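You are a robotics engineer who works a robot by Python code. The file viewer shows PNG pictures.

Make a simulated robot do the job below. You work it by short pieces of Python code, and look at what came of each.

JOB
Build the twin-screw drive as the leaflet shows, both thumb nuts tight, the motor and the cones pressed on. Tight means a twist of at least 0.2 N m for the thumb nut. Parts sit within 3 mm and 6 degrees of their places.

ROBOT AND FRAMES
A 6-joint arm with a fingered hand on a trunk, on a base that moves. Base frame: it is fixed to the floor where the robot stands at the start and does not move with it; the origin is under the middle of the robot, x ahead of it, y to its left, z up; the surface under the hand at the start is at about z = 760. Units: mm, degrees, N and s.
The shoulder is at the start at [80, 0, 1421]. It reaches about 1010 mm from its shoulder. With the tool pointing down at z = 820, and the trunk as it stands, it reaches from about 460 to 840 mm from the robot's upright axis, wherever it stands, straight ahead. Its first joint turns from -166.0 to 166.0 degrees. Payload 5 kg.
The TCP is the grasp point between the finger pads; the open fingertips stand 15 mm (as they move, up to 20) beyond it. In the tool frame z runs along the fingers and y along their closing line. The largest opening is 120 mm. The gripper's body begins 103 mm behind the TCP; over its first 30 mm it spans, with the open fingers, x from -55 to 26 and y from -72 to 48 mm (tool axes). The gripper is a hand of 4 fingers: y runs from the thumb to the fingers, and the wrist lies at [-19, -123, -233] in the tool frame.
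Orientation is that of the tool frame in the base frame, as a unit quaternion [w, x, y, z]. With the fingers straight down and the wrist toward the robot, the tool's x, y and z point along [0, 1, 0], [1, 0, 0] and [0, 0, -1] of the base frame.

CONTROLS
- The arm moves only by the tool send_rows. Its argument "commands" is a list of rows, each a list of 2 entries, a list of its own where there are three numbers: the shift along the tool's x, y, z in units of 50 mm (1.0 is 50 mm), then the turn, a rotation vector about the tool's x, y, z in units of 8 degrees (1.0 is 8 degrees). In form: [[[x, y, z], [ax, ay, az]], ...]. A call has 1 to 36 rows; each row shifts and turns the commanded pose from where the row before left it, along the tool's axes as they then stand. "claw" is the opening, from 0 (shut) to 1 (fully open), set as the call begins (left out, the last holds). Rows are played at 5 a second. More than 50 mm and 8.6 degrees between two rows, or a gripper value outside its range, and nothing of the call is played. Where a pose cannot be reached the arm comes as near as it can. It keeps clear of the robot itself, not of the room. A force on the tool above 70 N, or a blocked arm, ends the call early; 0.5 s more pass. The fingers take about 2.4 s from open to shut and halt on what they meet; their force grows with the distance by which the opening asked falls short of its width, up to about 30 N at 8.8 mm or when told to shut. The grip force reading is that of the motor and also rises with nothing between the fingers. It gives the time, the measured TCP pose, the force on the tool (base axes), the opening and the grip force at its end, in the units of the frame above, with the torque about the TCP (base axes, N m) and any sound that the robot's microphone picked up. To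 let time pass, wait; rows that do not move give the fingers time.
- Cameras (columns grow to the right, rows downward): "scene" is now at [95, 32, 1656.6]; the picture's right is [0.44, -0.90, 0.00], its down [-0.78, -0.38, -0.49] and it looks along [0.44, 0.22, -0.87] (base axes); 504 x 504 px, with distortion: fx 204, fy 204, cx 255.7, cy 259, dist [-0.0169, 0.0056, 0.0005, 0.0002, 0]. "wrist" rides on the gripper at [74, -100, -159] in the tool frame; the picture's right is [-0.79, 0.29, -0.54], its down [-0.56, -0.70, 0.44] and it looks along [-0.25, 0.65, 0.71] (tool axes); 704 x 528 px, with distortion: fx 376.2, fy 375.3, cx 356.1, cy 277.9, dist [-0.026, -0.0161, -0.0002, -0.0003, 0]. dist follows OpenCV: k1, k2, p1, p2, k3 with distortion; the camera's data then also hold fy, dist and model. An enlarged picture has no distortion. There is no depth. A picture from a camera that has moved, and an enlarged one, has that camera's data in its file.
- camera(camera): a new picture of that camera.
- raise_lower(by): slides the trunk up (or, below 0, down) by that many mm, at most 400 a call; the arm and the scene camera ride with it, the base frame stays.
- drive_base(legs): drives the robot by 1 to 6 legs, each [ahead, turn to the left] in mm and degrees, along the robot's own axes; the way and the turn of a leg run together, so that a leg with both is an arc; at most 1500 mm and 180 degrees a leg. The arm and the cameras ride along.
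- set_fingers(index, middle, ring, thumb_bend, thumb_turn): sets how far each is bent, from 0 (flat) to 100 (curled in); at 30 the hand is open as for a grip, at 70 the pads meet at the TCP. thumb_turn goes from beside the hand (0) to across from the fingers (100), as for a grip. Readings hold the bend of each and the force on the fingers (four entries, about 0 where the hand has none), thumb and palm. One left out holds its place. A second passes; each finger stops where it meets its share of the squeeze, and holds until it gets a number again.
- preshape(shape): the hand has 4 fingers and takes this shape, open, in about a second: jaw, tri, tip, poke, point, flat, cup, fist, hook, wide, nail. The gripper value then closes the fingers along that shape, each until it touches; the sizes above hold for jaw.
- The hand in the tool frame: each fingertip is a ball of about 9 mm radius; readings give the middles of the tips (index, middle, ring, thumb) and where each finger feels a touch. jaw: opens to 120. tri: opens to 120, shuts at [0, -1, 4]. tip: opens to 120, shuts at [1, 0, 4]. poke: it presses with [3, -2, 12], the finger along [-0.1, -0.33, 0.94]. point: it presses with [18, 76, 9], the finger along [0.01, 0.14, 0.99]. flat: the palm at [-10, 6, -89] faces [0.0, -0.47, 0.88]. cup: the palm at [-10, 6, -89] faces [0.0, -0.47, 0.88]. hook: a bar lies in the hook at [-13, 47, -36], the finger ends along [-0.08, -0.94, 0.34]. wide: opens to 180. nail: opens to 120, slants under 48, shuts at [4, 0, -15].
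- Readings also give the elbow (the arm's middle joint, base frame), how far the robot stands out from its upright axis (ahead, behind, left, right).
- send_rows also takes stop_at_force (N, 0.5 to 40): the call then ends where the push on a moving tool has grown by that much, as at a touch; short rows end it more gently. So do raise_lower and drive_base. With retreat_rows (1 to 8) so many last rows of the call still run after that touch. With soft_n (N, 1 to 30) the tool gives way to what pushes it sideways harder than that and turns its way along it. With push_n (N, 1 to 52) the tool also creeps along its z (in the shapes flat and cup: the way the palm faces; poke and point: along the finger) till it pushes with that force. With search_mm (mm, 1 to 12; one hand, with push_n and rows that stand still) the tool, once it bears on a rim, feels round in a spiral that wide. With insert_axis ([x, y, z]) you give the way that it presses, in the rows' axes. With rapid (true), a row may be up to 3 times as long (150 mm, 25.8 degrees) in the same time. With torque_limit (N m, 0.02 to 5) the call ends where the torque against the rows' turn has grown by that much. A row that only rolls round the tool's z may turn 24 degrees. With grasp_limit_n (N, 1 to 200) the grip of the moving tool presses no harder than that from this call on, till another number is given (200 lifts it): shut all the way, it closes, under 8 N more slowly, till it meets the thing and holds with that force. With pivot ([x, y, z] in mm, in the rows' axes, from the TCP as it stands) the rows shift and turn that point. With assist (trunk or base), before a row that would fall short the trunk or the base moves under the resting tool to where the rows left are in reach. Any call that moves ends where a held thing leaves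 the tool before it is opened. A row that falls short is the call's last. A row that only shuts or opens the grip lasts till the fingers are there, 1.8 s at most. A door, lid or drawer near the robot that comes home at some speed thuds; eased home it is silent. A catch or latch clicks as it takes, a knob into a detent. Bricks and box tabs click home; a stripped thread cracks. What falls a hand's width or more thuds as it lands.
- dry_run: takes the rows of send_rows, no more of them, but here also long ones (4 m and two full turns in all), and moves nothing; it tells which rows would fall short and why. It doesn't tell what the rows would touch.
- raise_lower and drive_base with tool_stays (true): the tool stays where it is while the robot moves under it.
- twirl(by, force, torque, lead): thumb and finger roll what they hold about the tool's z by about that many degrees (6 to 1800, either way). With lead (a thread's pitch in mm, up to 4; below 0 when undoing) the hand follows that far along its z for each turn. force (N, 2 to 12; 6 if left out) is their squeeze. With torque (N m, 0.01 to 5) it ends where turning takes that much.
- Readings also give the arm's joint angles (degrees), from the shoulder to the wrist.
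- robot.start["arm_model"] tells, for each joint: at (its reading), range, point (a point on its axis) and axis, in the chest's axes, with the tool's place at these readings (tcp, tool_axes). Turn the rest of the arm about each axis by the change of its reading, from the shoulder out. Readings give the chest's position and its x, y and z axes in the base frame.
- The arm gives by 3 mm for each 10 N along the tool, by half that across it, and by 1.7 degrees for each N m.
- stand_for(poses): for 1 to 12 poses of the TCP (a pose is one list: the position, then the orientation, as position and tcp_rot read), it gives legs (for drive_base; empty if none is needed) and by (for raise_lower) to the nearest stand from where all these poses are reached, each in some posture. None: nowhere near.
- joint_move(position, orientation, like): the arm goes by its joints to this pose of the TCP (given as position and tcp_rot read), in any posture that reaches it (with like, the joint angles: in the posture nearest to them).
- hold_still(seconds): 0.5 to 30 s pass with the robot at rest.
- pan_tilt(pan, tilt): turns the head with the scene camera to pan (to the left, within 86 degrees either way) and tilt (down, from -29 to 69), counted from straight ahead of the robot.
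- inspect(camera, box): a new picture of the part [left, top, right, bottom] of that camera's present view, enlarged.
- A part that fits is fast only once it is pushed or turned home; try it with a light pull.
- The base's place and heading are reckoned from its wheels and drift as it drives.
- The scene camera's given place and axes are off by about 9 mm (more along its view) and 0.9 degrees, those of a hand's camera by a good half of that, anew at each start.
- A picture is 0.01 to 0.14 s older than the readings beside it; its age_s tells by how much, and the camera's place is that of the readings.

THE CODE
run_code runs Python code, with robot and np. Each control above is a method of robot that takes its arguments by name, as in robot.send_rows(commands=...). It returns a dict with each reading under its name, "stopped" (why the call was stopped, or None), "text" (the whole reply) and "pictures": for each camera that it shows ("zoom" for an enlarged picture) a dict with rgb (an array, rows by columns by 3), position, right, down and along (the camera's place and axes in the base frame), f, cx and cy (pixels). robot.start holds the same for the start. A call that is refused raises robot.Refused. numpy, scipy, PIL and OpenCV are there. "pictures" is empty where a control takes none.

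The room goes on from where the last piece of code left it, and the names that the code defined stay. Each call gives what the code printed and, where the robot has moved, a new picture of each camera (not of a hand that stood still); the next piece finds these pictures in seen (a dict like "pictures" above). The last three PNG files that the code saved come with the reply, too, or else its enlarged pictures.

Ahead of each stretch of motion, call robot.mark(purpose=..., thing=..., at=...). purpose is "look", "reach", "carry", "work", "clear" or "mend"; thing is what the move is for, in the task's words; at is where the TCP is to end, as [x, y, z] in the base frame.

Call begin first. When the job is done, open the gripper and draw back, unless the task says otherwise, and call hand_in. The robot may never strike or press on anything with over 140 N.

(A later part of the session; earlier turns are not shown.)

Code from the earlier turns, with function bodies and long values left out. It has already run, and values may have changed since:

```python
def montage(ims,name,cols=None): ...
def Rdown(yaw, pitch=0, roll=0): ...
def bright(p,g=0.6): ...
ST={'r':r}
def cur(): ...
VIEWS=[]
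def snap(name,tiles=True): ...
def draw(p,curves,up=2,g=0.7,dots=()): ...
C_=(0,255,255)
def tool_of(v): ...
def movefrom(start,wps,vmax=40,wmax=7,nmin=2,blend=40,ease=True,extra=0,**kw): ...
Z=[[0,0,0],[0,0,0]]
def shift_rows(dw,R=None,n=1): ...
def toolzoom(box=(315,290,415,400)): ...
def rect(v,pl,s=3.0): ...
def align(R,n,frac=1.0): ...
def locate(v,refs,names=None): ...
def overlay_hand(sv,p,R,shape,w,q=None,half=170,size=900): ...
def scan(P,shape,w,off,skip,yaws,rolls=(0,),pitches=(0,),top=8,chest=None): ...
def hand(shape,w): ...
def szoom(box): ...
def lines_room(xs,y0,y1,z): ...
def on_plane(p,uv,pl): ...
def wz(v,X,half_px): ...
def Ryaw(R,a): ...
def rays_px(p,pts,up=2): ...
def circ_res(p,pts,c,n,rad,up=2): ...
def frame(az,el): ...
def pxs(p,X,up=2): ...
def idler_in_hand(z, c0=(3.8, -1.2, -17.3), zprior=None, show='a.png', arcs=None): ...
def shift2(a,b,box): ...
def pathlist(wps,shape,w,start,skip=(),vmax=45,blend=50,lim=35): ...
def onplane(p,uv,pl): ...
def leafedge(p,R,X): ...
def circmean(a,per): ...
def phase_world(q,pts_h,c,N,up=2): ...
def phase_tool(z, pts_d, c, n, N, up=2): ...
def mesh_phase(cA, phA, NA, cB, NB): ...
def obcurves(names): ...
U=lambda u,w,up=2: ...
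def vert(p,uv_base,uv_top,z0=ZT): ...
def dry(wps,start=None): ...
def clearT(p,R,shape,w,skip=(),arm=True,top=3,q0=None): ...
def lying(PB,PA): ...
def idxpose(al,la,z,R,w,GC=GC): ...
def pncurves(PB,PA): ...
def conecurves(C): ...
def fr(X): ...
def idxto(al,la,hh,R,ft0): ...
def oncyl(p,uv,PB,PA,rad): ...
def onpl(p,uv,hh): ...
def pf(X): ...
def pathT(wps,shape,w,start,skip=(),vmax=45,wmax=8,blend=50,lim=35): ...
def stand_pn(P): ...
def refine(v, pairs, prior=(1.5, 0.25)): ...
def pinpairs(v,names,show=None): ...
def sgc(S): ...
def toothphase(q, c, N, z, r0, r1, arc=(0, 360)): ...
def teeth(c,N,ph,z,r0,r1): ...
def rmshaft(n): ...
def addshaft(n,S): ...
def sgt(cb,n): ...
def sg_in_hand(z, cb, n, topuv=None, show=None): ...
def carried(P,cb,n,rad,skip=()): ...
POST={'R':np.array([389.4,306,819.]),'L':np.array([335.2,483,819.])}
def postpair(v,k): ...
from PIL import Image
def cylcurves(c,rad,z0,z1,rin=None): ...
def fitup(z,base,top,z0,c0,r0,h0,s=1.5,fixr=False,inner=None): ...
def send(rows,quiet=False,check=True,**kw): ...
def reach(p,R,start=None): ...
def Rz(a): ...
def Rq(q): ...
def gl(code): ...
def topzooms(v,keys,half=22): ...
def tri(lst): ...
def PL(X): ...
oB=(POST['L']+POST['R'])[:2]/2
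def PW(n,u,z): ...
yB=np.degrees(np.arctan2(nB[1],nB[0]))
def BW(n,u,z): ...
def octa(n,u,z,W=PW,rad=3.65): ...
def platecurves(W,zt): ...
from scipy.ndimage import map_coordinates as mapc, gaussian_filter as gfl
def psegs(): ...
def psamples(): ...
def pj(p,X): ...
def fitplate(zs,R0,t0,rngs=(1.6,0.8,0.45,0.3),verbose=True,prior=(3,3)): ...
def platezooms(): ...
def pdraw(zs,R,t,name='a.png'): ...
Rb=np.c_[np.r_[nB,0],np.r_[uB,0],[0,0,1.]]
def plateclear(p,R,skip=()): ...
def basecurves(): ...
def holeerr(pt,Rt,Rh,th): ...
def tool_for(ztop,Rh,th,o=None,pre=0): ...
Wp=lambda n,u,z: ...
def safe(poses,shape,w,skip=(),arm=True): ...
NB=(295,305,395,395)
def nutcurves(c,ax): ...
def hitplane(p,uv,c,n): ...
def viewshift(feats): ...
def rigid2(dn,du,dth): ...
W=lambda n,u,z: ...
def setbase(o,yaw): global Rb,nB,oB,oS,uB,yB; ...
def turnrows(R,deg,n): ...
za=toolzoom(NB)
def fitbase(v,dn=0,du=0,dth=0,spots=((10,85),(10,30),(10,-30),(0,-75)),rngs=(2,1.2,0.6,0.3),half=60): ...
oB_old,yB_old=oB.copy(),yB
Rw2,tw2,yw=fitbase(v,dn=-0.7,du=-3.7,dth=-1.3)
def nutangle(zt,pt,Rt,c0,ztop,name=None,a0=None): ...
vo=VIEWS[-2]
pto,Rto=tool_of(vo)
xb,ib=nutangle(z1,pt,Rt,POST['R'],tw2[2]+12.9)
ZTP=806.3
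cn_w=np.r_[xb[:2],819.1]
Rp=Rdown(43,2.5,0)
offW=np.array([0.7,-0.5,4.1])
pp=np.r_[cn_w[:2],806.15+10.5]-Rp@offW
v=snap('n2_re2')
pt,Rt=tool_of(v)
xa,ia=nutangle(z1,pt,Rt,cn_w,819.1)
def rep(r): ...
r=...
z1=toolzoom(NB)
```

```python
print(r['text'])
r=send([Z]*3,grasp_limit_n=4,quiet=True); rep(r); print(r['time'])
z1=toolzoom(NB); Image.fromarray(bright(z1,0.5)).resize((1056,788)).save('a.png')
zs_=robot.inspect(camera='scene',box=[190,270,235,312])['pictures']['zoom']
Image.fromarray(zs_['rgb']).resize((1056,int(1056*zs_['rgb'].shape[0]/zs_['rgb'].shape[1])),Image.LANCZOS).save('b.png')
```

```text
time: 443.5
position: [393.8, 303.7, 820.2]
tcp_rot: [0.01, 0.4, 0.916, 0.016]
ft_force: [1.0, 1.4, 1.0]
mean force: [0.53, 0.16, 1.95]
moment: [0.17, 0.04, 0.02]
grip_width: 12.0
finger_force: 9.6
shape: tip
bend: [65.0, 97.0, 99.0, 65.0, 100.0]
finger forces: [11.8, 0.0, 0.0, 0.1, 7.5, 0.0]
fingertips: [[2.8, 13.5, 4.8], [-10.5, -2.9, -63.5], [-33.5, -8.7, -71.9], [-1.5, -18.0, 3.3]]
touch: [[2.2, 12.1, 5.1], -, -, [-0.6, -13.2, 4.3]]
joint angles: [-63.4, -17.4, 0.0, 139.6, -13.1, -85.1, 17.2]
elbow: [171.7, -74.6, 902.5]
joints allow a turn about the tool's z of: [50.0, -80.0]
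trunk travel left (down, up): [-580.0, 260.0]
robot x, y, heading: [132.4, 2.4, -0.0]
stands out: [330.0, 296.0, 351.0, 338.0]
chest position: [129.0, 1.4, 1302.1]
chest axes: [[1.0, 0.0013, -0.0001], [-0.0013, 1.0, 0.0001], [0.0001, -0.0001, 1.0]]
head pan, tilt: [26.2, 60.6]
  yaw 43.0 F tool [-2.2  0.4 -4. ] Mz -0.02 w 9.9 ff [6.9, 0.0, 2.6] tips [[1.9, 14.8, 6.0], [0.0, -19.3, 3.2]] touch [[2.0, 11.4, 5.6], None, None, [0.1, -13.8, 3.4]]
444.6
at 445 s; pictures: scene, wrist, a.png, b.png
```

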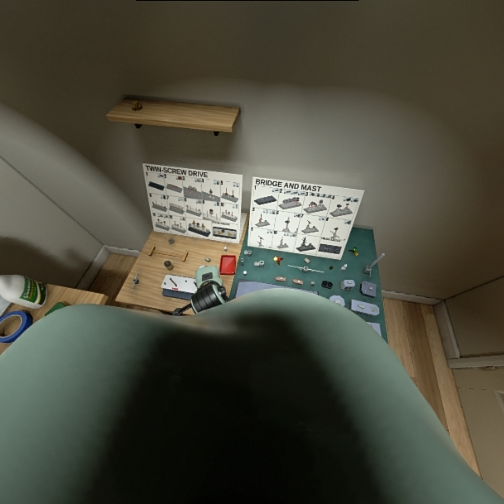

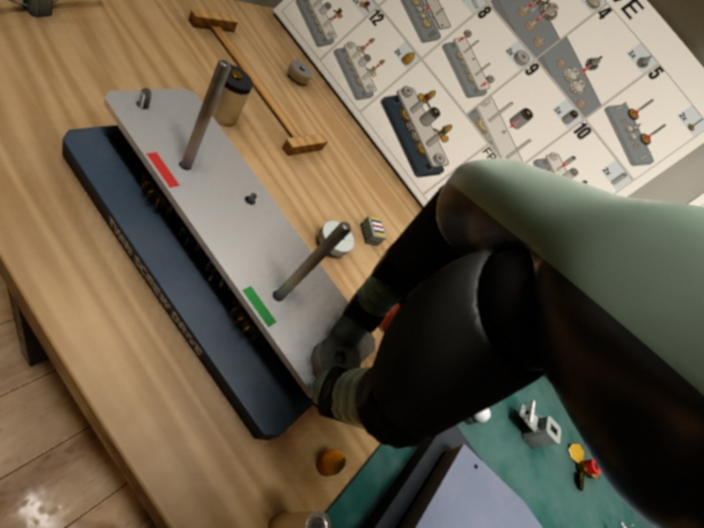

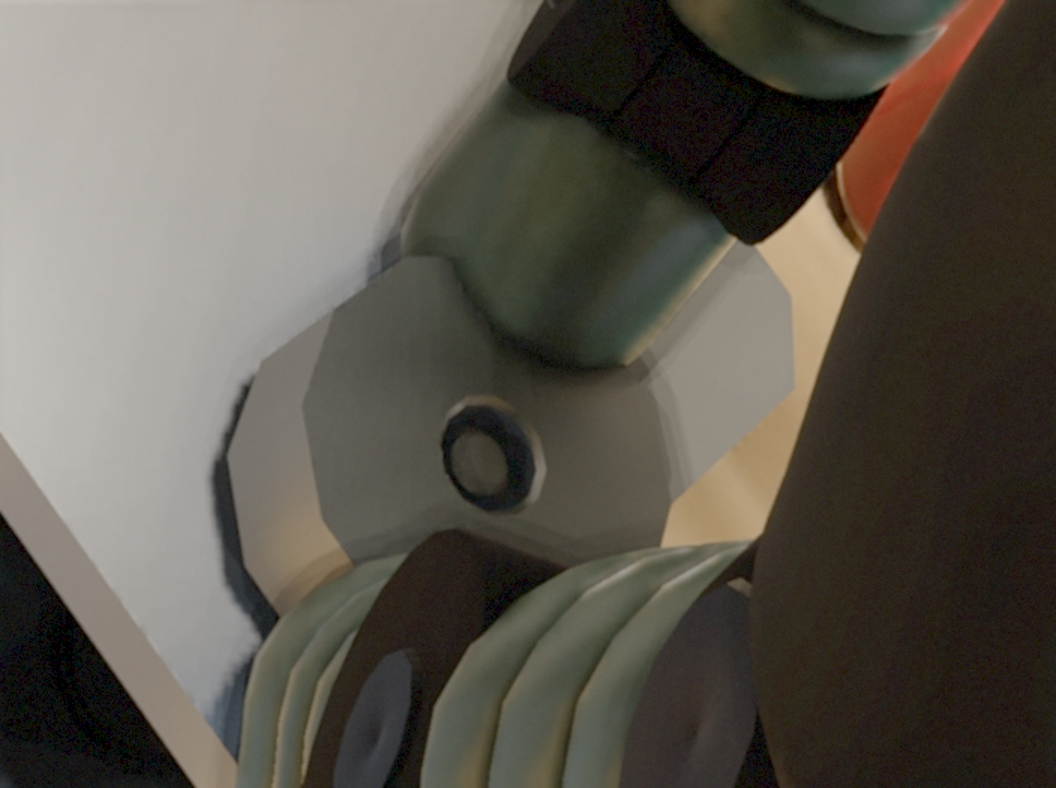

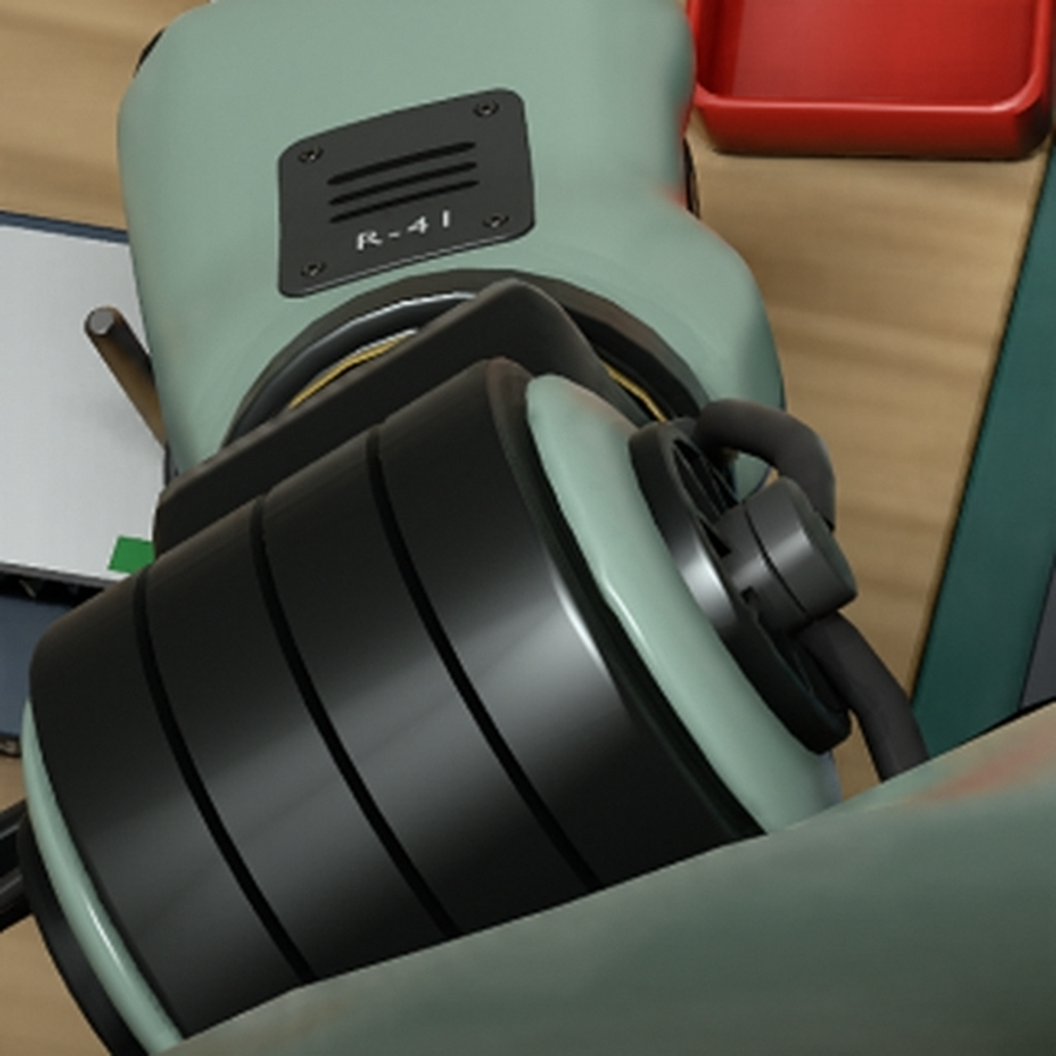

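```python
for roll in (0,-10,-20,-30,10):
    for y in (-10,0,10,20,30,44):
        R=Rdown(y,0,roll); p=np.r_[POST['R'][:2],ZTP+10]-R@offW
        c_=clearT(p,R,'tip',26,skip=('postR','top','base','table'),top=1)
        print(roll,y,c_,reach(p,R)[:50])
```

```text
0 -10 ([('shR', 27.7, 17)], 'q=[ -79.   -5.  129.  -42. -115.   67.] err=5') every row is in reach
0 0 ([('shR', 32.0, 15)], 'q=[ -78.   -7.  132.  -39. -111.   59.] err=0') every row is in reach
0 10 ([('shR', 35.8, 15)], 'q=[ -76.  -10.  134.  -35. -105.   51.] err=0') every row is in reach
0 20 ([('shR', 38.0, 0)], 'q=[-73. -12. 137. -29. -99.  42.] err=0') every row is in reach
0 30 ([('shR', 34.4, 0)], 'q=[-69. -14. 138. -22. -93.  32.] err=0') every row is in reach
0 44 ([('shR', 27.1, 12)], 'q=[-62. -16. 139. -11. -88.  15.] err=0') every row is in reach
-10 -10 ([('shR', 20.8, 25)], 'q=[ -79.   -4.  125.  -44. -115.   62.] err=28') would fall short: row 1 (row 1: joint 5 at its end
-10 0 ([('shR', 27.9, 25)], 'q=[ -80.   -3.  127.  -44. -115.   53.] err=9') would fall short: row 1 (row 1: joint 5 at its end
-10 10 ([('shR', 30.9, 61)], 'q=[ -79.   -5.  129.  -41. -112.   46.] err=0') every row is in reach
-10 20 ([('shR', 28.5, 61)], 'q=[ -78.   -7.  132.  -38. -106.   38.] err=0') every row is in reach
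-10 30 ([('shR', 24.6, 60)], 'q=[ -76.  -10.  135.  -33. -100.   30.] err=0') every row is in reach
-10 44 ([('shR', 18.1, 12)], 'q=[-71. -14. 137. -24. -93.  16.] err=0') every row is in reach
-20 -10 ([('shR', 12.3, 25)], 'q=[ -79.   -2.  121.  -47. -115.   55.] err=49') would fall short: row 1 (row 1: joint 5 at its end
-20 0 ([('shR', 19.7, 26)], 'q=[ -81.   -2.  122.  -48. -115.   48.] err=29') would fall short: row 1 (row 1: joint 5 at its end
-20 10 ([('shR', 22.2, 61)], 'q=[ -82.   -1.  124.  -47. -115.   40.] err=10') would fall short: row 1 (row 1: joint 5 at its end
-20 20 ([('shR', 19.4, 61)], 'q=[ -82.   -3.  126.  -45. -112.   33.] err=0') every row is in reach
-20 30 ([('shR', 16.1, 60)], 'q=[ -82.   -6.  130.  -42. -106.   26.] err=0') every row is in reach
-20 44 ([('shR', 10.3, 60)], 'q=[-79. -11. 134. -35. -97.  16.] err=0') every row is in reach
-30 -10 ([('shR', 6.8, 26)], 'q=[ -80.    1.  115.  -52. -115.   49.] err=68') would fall short: row 1 (row 1: joint 5 at its end
-30 0 ([('shR', 13.8, 26)], 'q=[ -82.    1.  116.  -53. -115.   42.] err=47') would fall short: row 1 (row 1: joint 5 at its end
-30 10 ([('shR', 14.2, 30)], 'q=[ -84.    0.  118.  -53. -115.   35.] err=25') would fall short: row 1 (row 1: joint 5 at its end
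-30 20 ([('shR', 13.5, 61)], 'q=[ -85.    0.  120.  -53. -115.   29.] err=4') every row is in reach
-30 30 ([('shR', 11.7, 60)], 'q=[ -86.   -3.  123.  -50. -110.   23.] err=0') every row is in reach
-30 44 ([('shR', 6.5, 60)], 'q=[ -86.   -8.  129.  -45. -101.   14.] err=0') every row is in reach
10 -10 ([('shR', 28.3, 15)], 'q=[ -79.  -11.  134.  -39. -108.   75.] err=0') every row is in reach
10 0 ([('shR', 32.2, 15)], 'q=[ -76.  -14.  136.  -34. -101.   67.] err=0') every row is in reach
10 10 ([('shR', 35.9, 15)], 'q=[-72. -16. 138. -28. -94.  56.] err=0') every row is in reach
10 20 ([('shR', 38.1, 0)], 'q=[-67. -18. 139. -20. -89.  45.] err=0') every row is in reach
10 30 ([('shR', 34.4, 0)], 'q=[-61. -19. 140. -11. -85.  32.] err=0') every row is in reach
10 44 ([('shR', 29.0, 0)], 'q=[-52. -18. 140.   3. -83.  12.] err=0') every row is in reach
at 445 s; pictures: scene, wrist
```

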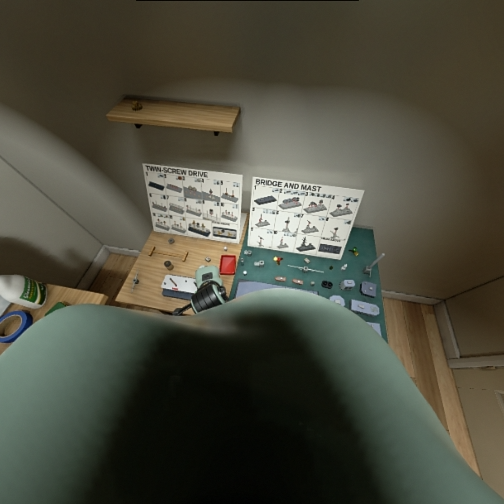

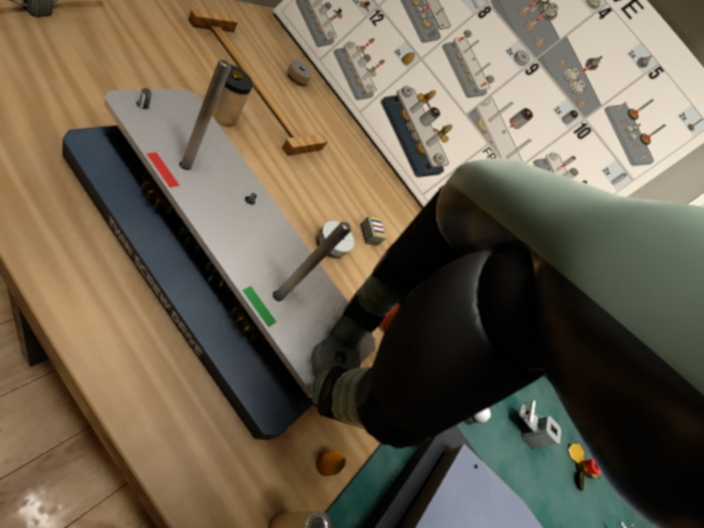

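```python
robot.mark(purpose='mend',thing='thumb nut',at=[float(x) for x in pp])
r=send([Z,Z],claw=32/120,grasp_limit_n=12,quiet=True); rep(r)
Rp=Rdown(44,1.0,-12)
cn_w=np.r_[xa[:2],819.1]
pp=np.r_[cn_w[:2],806.15+10.6]-Rp@offW
r=movefrom((pt,Rt),[(pp,Rp)],nmin=2,wmax=7); rep(r)
r=send(shift_rows([0,0,-2.4],Rp,4),stop_at_force=1.8,quiet=True); rep(r); print(r['stopped'])
v=snap('n2_re3'); locate(v,[6,7,9,13,20,24,27,65,66]); pt,Rt=tool_of(v); print(pt,pp)
print([(pt+Rt@np.array(r['fingertips'][i]))[2]-806.15 for i in (0,3)])
z1=toolzoom(NB); xa,ia=nutangle(z1,pt,Rt,cn_w,819.1); print('nut in tool',Rt.T@(np.r_[xa[:2],816]-pt))
Image.fromarray(ia).save('a.png')
```

```text
yaw 43.0 F tool [-1.1  0.1 -2.1] Mz 0.02 w 30.3 ff [0.2, 0.0, 0.0] tips [[0.1, 24.9, 5.2], [0.3, -26.3, 4.2]] touch None
stopped: None | time=446.6 position=[391.3, 305.2, 821.9] ft_force=[0.1, -0.2, 0.4] moment=[0.01, -0.07, 0.0] grip_width=30.3 finger_force=0.0 finger forces=[0.1, 0.0, 0.2, 0.0, 0.0, 0.1] fingertips=[[0.1, 24.9, 5.2], [-12.1, -3.9, -55.4], [-32.7, -9.2, -64.7], [0.3, -26.3, 4.2]] joint angles=[-73.8, -13.6, 0.0, 137.0, -27.1, -92.6, 17.0] robot x, y, heading=[132.3, 2.4, -0.0] stands out=[319.0, 296.0, 368.0, 338.0]
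  yaw 43.9 F tool [-0.3 -0.1 -0.3] Mz 0.0 w 30.3 ff [0.1, 0.0, 0.0] tips [[0.1, 24.9, 5.2], [0.3, -26.3, 4.2]] touch None
NOTE ["stopped in row 2: the force on the tool changed by as much as was asked; the commanded pose now lies on the row's line, as far along as the tool got"]
  yaw 44.1 F tool [-0.5 -1.  -0.7] Mz -0.03 w 30.3 ff [0.0, 0.0, 0.0] tips [[0.1, 24.9, 5.2], [0.3, -26.3, 4.2]] touch None
stopped in row 2: the force on the tool changed by as much as was asked; the commanded pose now lies on the row's line, as far along as the tool got
reg n 150 inl 150 med 0.02 [-0.28 -0.6   0.21  0.1  -0.01  0.05]
[391.44 304.55 821.82] [391.47 304.11 820.91]
[np.float64(11.09755271873314), np.float64(10.936815594606628)]
nut [391.02 303.83] vertex az mod30 0.7 score 0.197
nut in tool [ 0.99 -0.93  5.72]
at 448 s; pictures: scene, wrist, a.png
```

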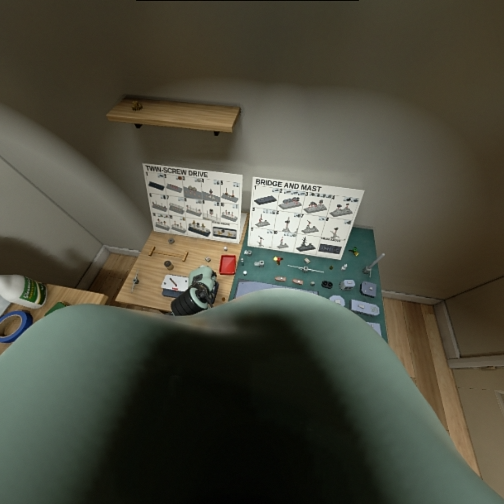

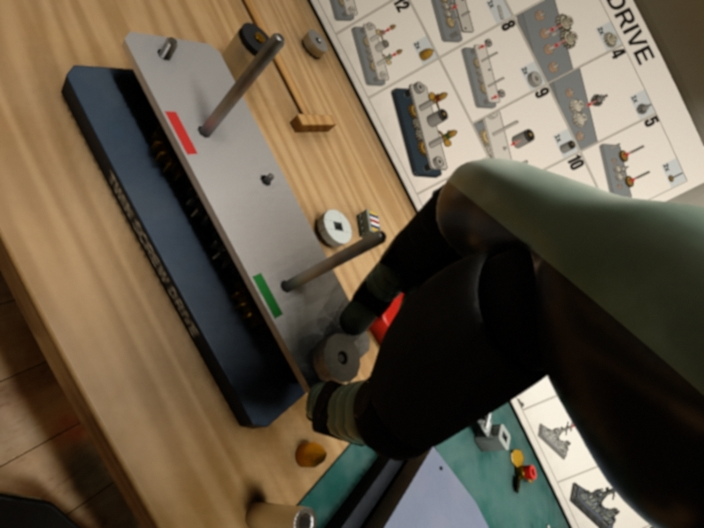

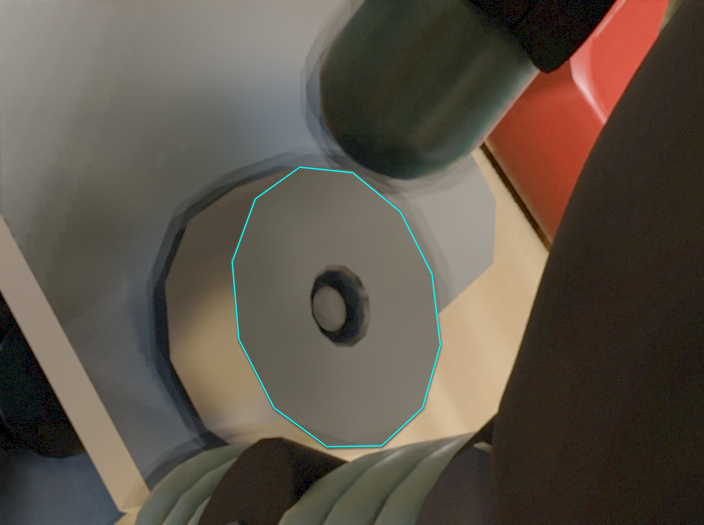

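```python
r=send(shift_rows([0,0,-1.4],Rt,1),quiet=True); rep(r)
v=snap('n2_re4'); locate(v,[6,7,9,13,20,24,27,65,66]); pt,Rt=tool_of(v); print(pt,pp)
print([(pt+Rt@np.array(r['fingertips'][i]))[2]-806.15 for i in (0,3)])
```

```text
yaw 44.2 F tool [-2.  -0.1 -5.7] Mz 0.0 w 30.2 ff [6.8, 0.0, 0.0] tips [[0.1, 24.9, 5.2], [0.3, -26.3, 4.2]] touch [[3.7, 28.9, 15.3], None, None, None]
reg n 149 inl 149 med 0.02 [-0.12 -0.06  0.56  0.    0.06 -0.08]
[390.79 304.76 821.06] [391.47 304.11 820.91]
[np.float64(10.416743566489004), np.float64(10.099365064068365)]
at 449 s; pictures: scene, wrist, 2005_zoom.png, 2006_zoom.png, 2007_zoom.png
```

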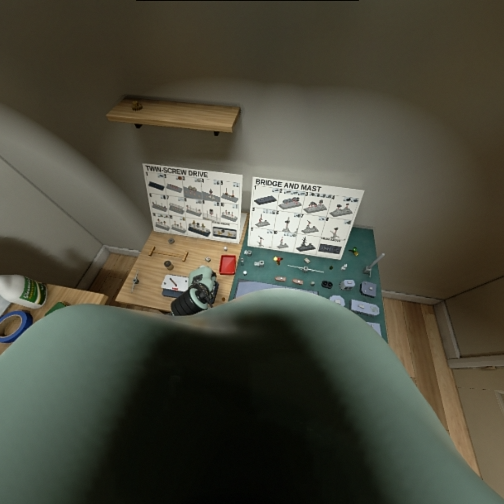

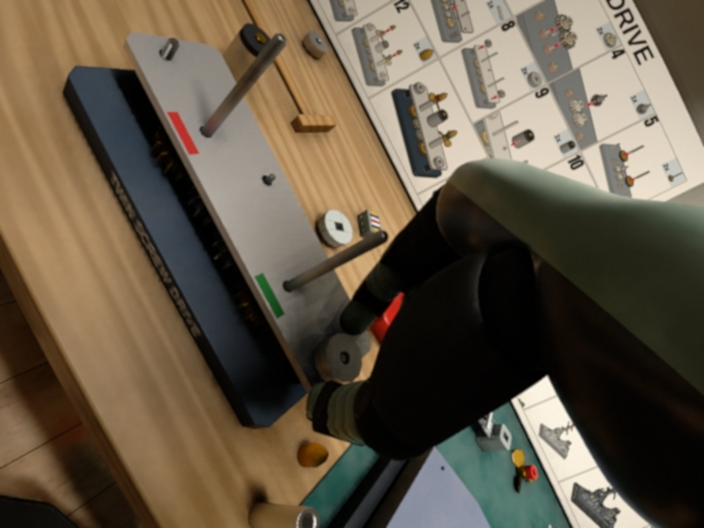

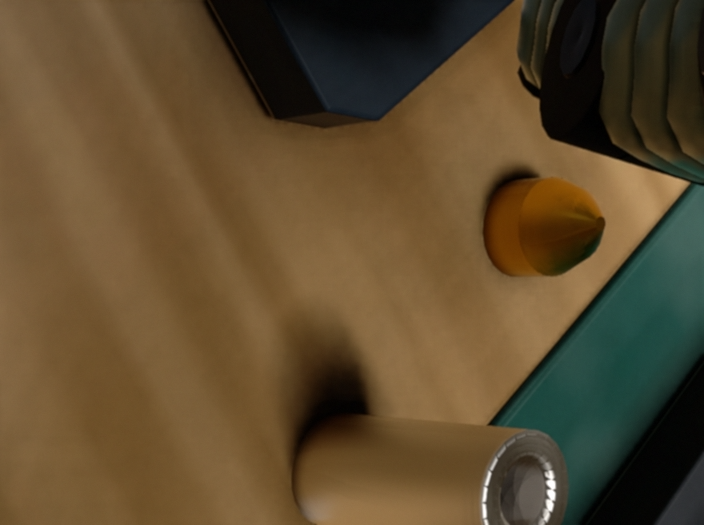

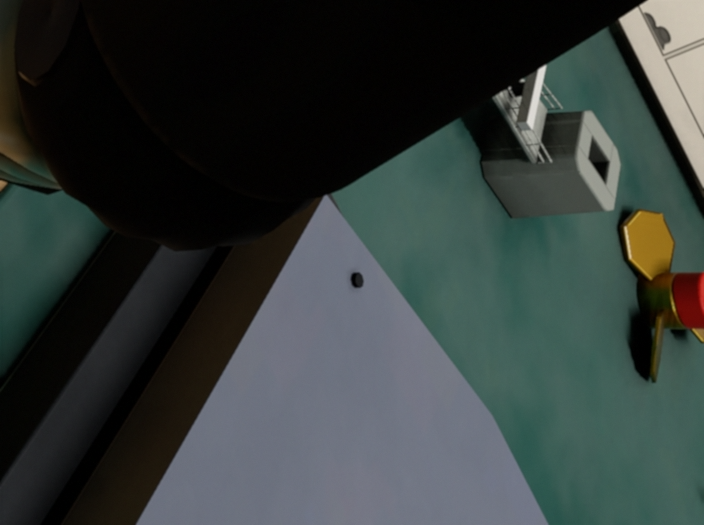

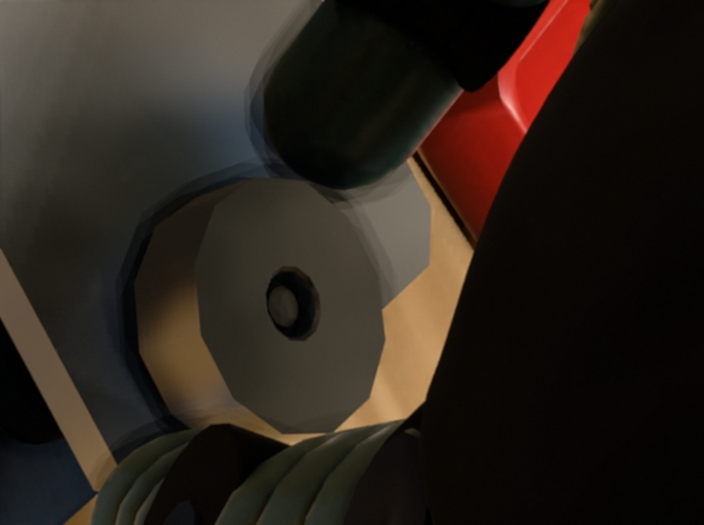

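```python
r=send(shift_rows([0,0,1.0],Rt,1),quiet=True); rep(r)
r=send([Z]*3,claw=0,grasp_limit_n=5,quiet=True); rep(r); print(r['time'])
z1=toolzoom(NB); Image.fromarray(bright(z1,0.5)).resize((1056,788)).save('a.png')
```

```text
yaw 44.0 F tool [-2.2  0.5 -2.6] Mz -0.06 w 30.2 ff [3.6, 0.0, 0.1] tips [[0.4, 25.1, 5.4], [0.3, -26.3, 4.2]] touch [[3.9, 28.1, 16.0], None, None, None]
  yaw 44.1 F tool [-1.   0.5 -5.5] Mz 0.0 w 11.4 ff [6.0, 0.0, 4.7] tips [[2.3, 15.3, 5.8], [0.6, -17.4, 3.7]] touch [[0.6, 11.4, 5.9], None, None, [-0.1, -14.1, 3.9]]
450.7
at 451 s; pictures: scene, wrist, a.png
```

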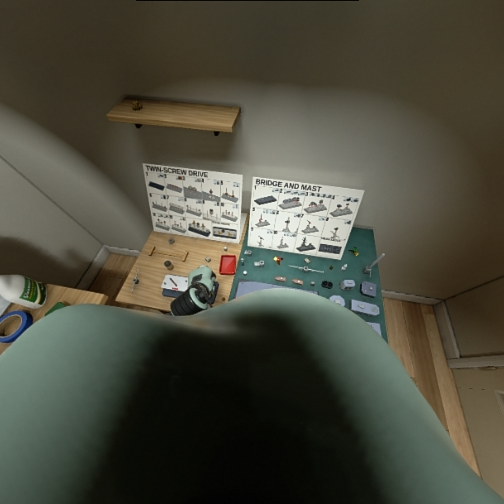

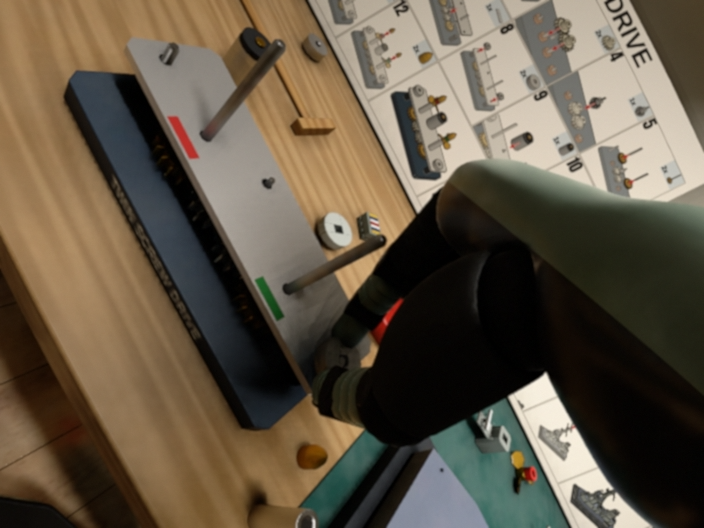

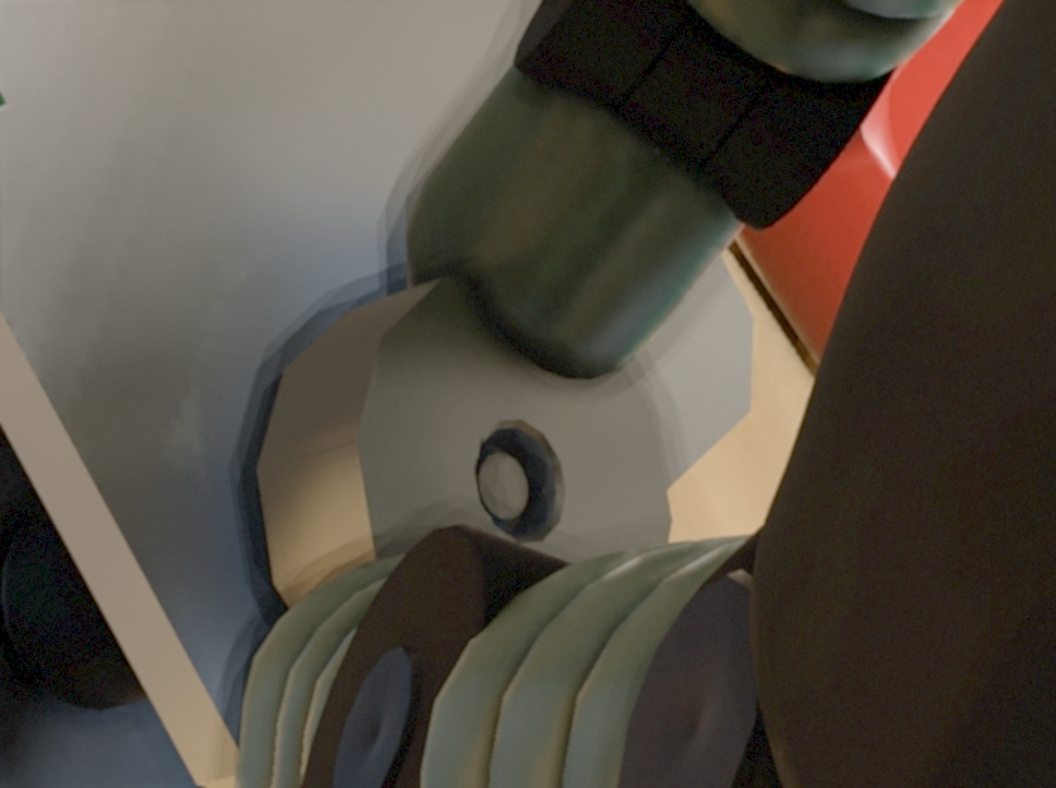

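```python
robot.mark(purpose='work',thing='thumb nut',at=[float(x) for x in pp])
r=send(shift_rows([0,0,1.0],Rt,1)+[Z,Z],grasp_limit_n=9,quiet=True); rep(r); print(r['moment'])
z0=toolzoom(NB)
if r['grip_width']>8:
    r=send(turnrows(Rt,7,3),torque_limit=0.26,quiet=True); rep(r); print(r['stopped'],r['time'],r['moment'])
z1=toolzoom(NB); montage([bright(z0,0.5),bright(z1,0.5)],'a.png',cols=2)
```

```text
yaw 44.1 F tool [ 5.2  1.  -4.2] Mz -0.01 w 11.4 ff [10.5, 0.1, 8.7] tips [[3.8, 14.0, 4.7], [0.9, -16.9, 3.6]] touch [[1.8, 11.1, 6.0], None, None, [0.5, -13.3, 4.4]]
[0.02, 0.0, -0.01]
  yaw 37.6 F tool [ 5.3  1.6 -4.4] Mz 0.09 w 11.2 ff [15.2, 0.0, 9.5] tips [[2.5, 13.7, 4.3], [0.2, -17.5, 3.1]] touch [[2.1, 11.9, 6.9], None, None, [-1.0, -13.4, 3.2]]
None 452.4 [0.09, 0.03, 0.09]
at 452 s; pictures: scene, wrist, a.png
```

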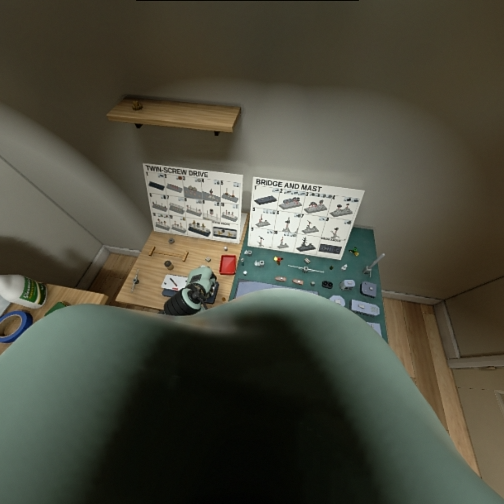

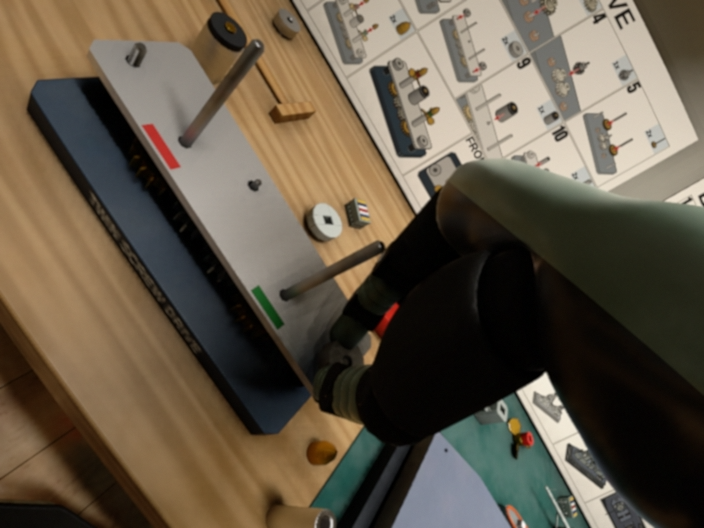

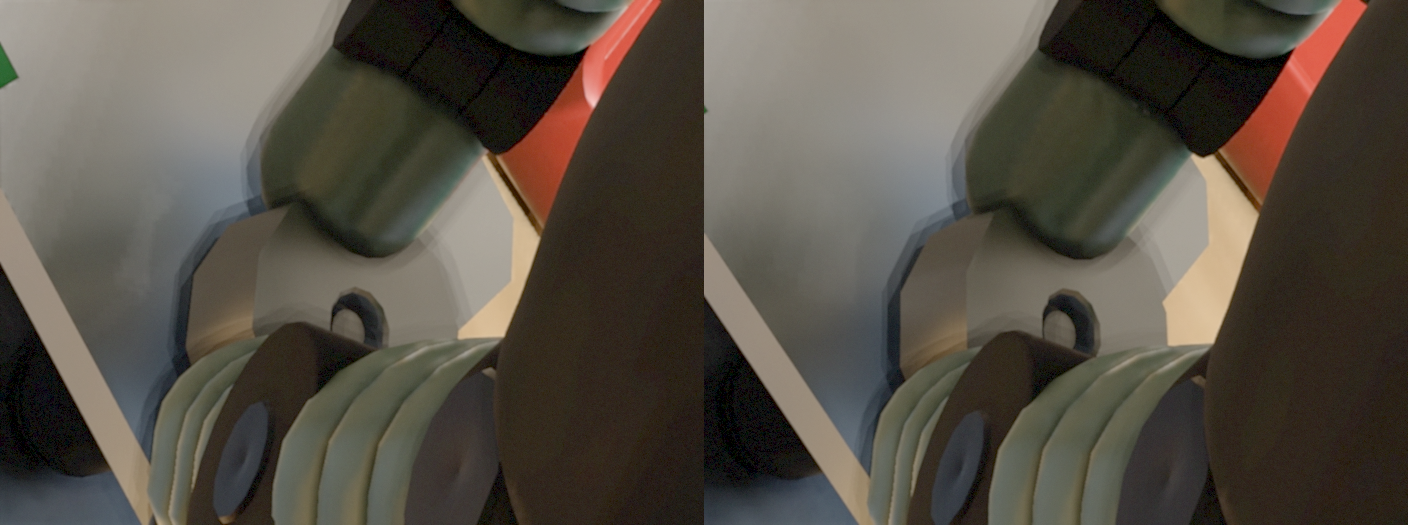

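```python
p_,R_=cur()
xh=R_[:,0]*[1,1,0]; xh/=np.linalg.norm(xh)
w_=R_.T@np.array([0,0,-7/3])/8; s_=R_.T@(-1.5*xh/3)/50
rows=[[[float(x) for x in s_],[float(x) for x in w_]]]*3
r=send(rows,torque_limit=0.2,quiet=True); rep(r); print(r['stopped'],r['time'],r['moment'])
z2=toolzoom(NB); montage([bright(z1,0.5),bright(z2,0.5)],'a.png',cols=2)
print([robot.camera(camera='wrist').get('moment') for i in range(3)])
```

```text
yaw 30.6 F tool [ 9.7  1.2 -4.8] Mz 0.09 w 9.4 ff [15.4, 0.0, 9.4] tips [[2.5, 13.7, 4.3], [0.2, -16.7, 3.6]] touch [[1.8, 10.4, 5.2], None, None, [-1.3, -12.7, 3.7]]
None 453.4 [0.1, 0.0, 0.09]
[None, None, None]
at 453 s; pictures: scene, wrist, a.png
```

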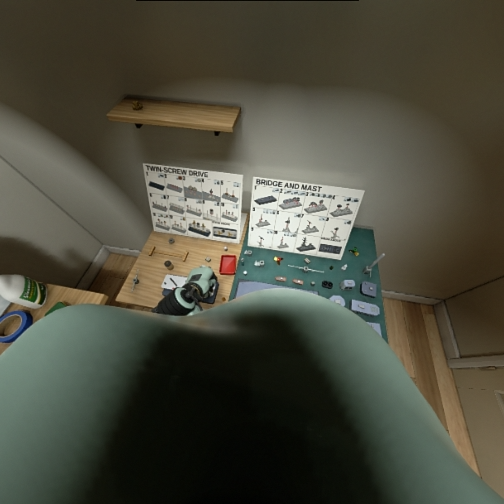

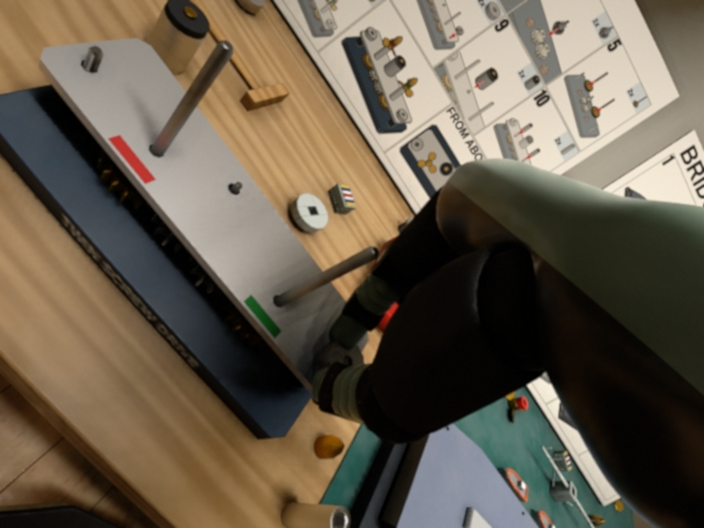

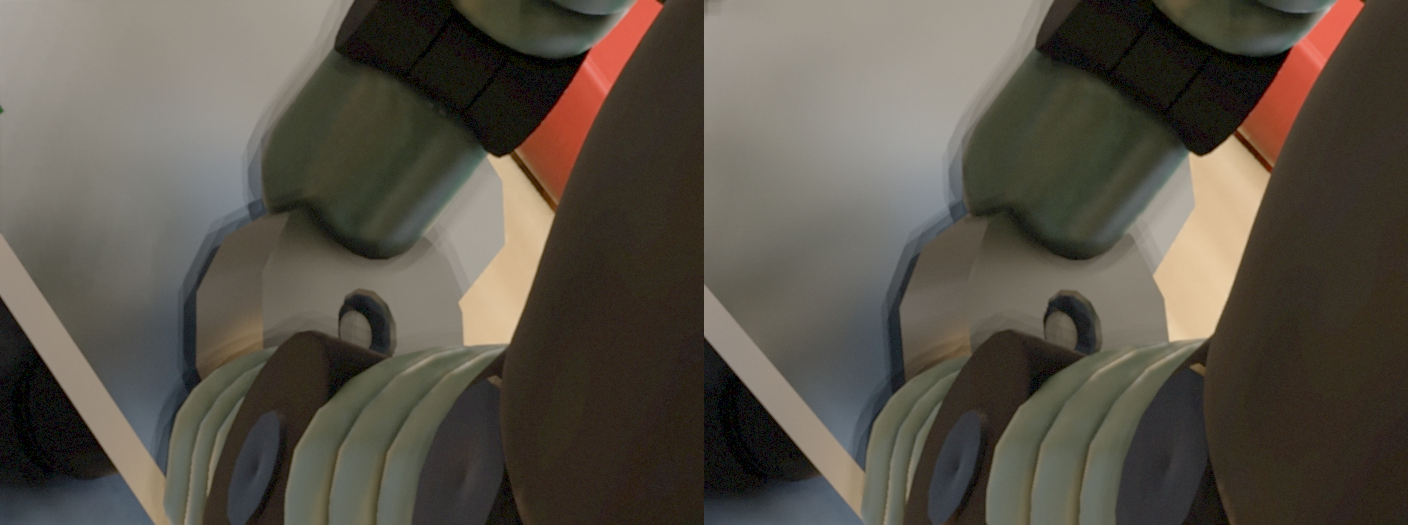

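```python
p_,R_=cur()
robot.mark(purpose='mend',thing='thumb nut',at=[391.,304.,836.])
r=send([Z,Z],claw=34/120,grasp_limit_n=12,quiet=True); rep(r)
v=snap('n2_open'); locate(v,[6,7,9,13,20,24,27,65,66]); pt,Rt=tool_of(v); print(pt)
z1=toolzoom(NB); xa,ia=nutangle(z1,pt,Rt,cn_w,819.1)
Rw2,tw2,yw=fitbase(v); setbase(tw2,yw); print(POST['R'],(xa[2]-yB)%30)
cn_w=np.r_[xa[:2],819.1]
Rp=Rdown(32,1.5,0); off3=np.array([0.4,0.9,4.2])
pp=np.r_[cn_w[:2],806.2+11.0]-Rp@off3
r=movefrom((pt,Rt),[(pt+[0,0,8],Rt),(pp+[0,0,16],Rp)],vmax=15,wmax=7,blend=4)
r=robot.preshape(shape='tri'); ST['r']=r
r=movefrom((pp+[0,0,16],Rp),[(pp+[0,0,3],Rp)],vmax=3,nmin=6,claw=30/120,grasp_limit_n=20)
v=snap('n2_tri'); locate(v,[6,7,9,13,20,24,27,65,66]); pt,Rt=tool_of(v); print(pt,pp)
z1=toolzoom(NB); xa,ia=nutangle(z1,pt,Rt,cn_w,819.1); print('nut in tool',Rt.T@(np.r_[xa[:2],817.2]-pt))
print([(pt+Rt@np.array(r['fingertips'][i]))[2]-806.2 for i in (0,1,3)])
Image.fromarray(ia).save('a.png')
```

```text
yaw 30.1 F tool [ 0.4  0.1 -0.4] Mz 0.0 w 32.9 ff [0.0, 0.0, 0.0] tips [[0.5, 27.2, 4.6], [-0.1, -27.5, 4.1]] touch None
reg n 107 inl 106 med 0.02 [-0.36 -0.28  0.74  0.02 -0.04  0.03]
[387.49 310.04 823.89]
nut [391.09 304.28] vertex az mod30 17.7 score 0.218
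plate fit n 272 med 0.032 {np.str_('shR'): (25, 0.1), np.str_('b'): (50, 0.03), np.str_('shL'): (15, 0.11), np.str_('postR'): (1, 0.16), np.str_('postL'): (18, 0.11), np.str_('o'): (143, 0.02), np.str_('pn'): (20, 0.08)} d rot [0.14 0.07 0.09] d t [-0.15  0.51 -0.26]
centre [364.32 392.51 806.24] yaw 16.94 tilt [-0.03  0.16]
[390.99 304.93 818.2 ] 0.7356453761263779
stopped: None | time=458.3 position=[394.8, 296.7, 835.1] ft_force=[-0.1, 0.4, 0.9] moment=[-0.02, -0.01, 0.04] grip_width=32.9 finger_force=0.1 finger forces=[0.0, 0.0, 0.0, 0.1, 0.0, 0.0] fingertips=[[0.5, 27.2, 4.6], [-10.7, -4.5, -56.2], [-33.0, -8.7, -66.2], [-0.1, -27.5, 4.1]] joint angles=[-67.6, -15.0, 0.0, 141.1, -21.3, -93.3, 28.3] robot x, y, heading=[132.3, 2.4, -0.0] stands out=[329.0, 296.0, 343.0, 338.0]
stopped: None | time=461.2 position=[395.3, 298.0, 823.0] ft_force=[-0.6, 0.9, -0.3] moment=[-0.01, -0.01, -0.02] grip_width=34.2 finger_force=1.4 finger forces=[0.1, 0.0, 0.1, 0.0, 0.0, 0.1] fingertips=[[11.2, 22.3, 5.4], [-11.1, 22.7, 4.3], [-33.0, -8.7, -66.2], [0.3, -29.9, 3.5]] joint angles=[-67.7, -16.1, 0.0, 139.3, -21.5, -90.8, 29.4] robot x, y, heading=[132.3, 2.4, -0.0] stands out=[336.0, 296.0, 346.0, 338.0]
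reg n 160 inl 160 med 0.02 [-0.34 -0.34 -1.17  0.08  0.1   0.1 ]
[394.7  296.86 822.32] [390.45 303.41 821.38]
nut [390.8  303.87] vertex az mod30 16.7 score 0.236
nut in tool [8.03 0.25 5.11]
[np.float64(11.215883183663095), np.float64(12.378088165295594), np.float64(11.923831065097374)]
at 461 s; pictures: scene, wrist, a.png
```

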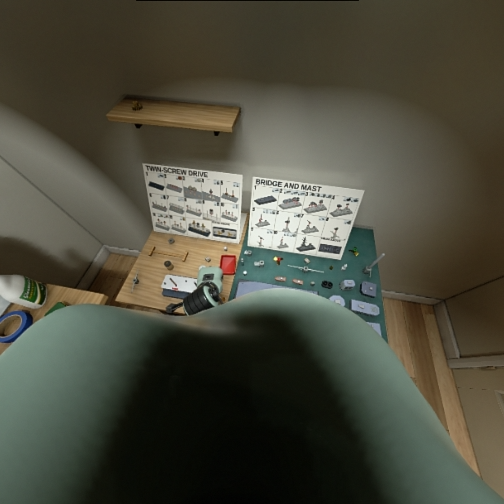

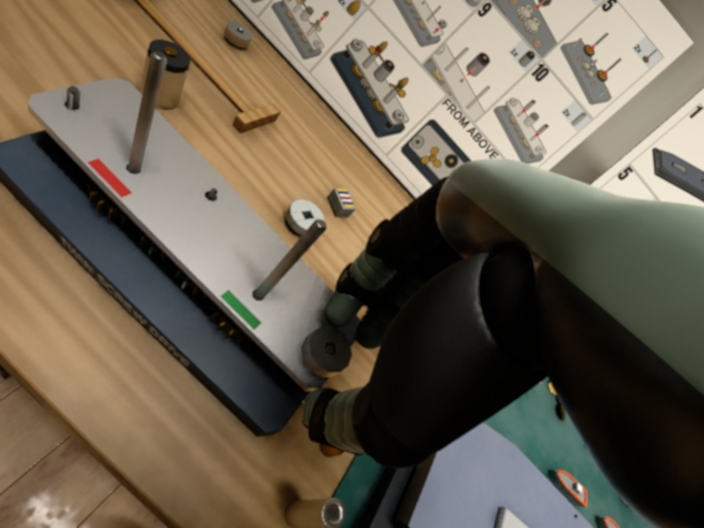

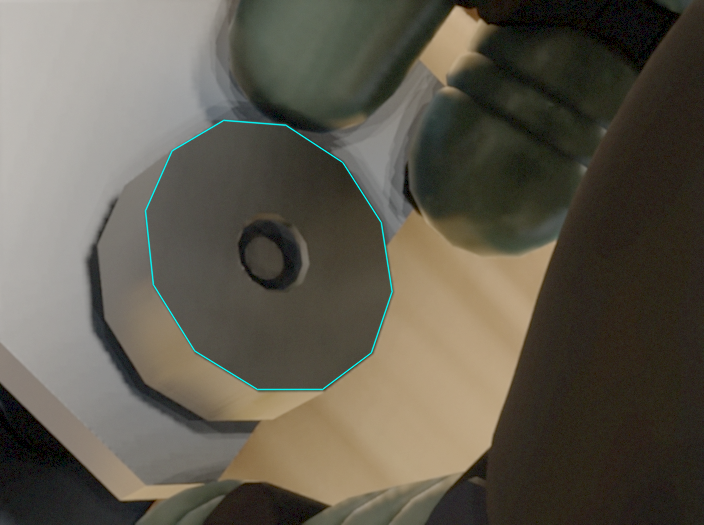

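```python
print(VIEWS[-2]['name'],VIEWS[-2]['r']['position'],VIEWS[-2]['r']['time'],VIEWS[-2]['w'].get('age_s'))
e=Rt@np.array([8.03-0.4,0.25-0.6,0]); e[2]=-0.2
robot.mark(purpose='reach',thing='thumb nut',at=[float(x) for x in pt+e])
r=send(shift_rows(e,Rt,3),quiet=True); rep(r); print(r['position'])
r=send([Z]*3,claw=0,grasp_limit_n=10,quiet=True); rep(r); print(r['position'],r['fingertips'],r['moment'])
v=snap('n2_tri2'); locate(v,[6,7,9,13,20,24,27,65,66]); pt,Rt=tool_of(v); print(pt)
z1=toolzoom(NB); xa,ia=nutangle(z1,pt,Rt,cn_w,819.1); print('nut in tool',Rt.T@(np.r_[xa[:2],817.2]-pt))
Image.fromarray(ia).resize((1056,788)).save('a.png')
```

```text
n2_open [388.7, 310.2, 823.0] 457.0 0.027
  yaw 31.7 F tool [-0.3 -0.7  0.2] Mz -0.01 w 30.6 ff [0.0, 0.1, 0.0] tips [[10.8, 23.5, 5.1], [-0.9, -25.2, 3.2]] touch None
[389.4, 304.0, 821.9]
  yaw 31.7 F tool [-0.   0.4 -0.1] Mz 0.04 w 17.6 ff [2.4, 3.5, 6.1] tips [[11.3, 18.3, 4.7], [0.2, -19.4, 2.7]] touch [[8.0, 11.1, 5.3], [-7.1, 10.5, 4.1], None, [-0.4, -10.7, 4.0]]
[389.5, 303.7, 822.1] [[11.3, 18.3, 4.7], [-10.9, 17.5, 4.9], [-32.5, -8.2, -71.7], [0.2, -19.4, 2.7]] [0.02, 0.01, 0.04]
reg n 166 inl 166 med 0.02 [ 0.6  -1.32 -0.3   0.09  0.05 -0.05]
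[390.68 302.7  821.92]
nut [391.03 303.61] vertex az mod30 16.0 score 0.209
nut in tool [0.6  0.67 4.74]
at 464 s; pictures: scene, wrist, a.png
```

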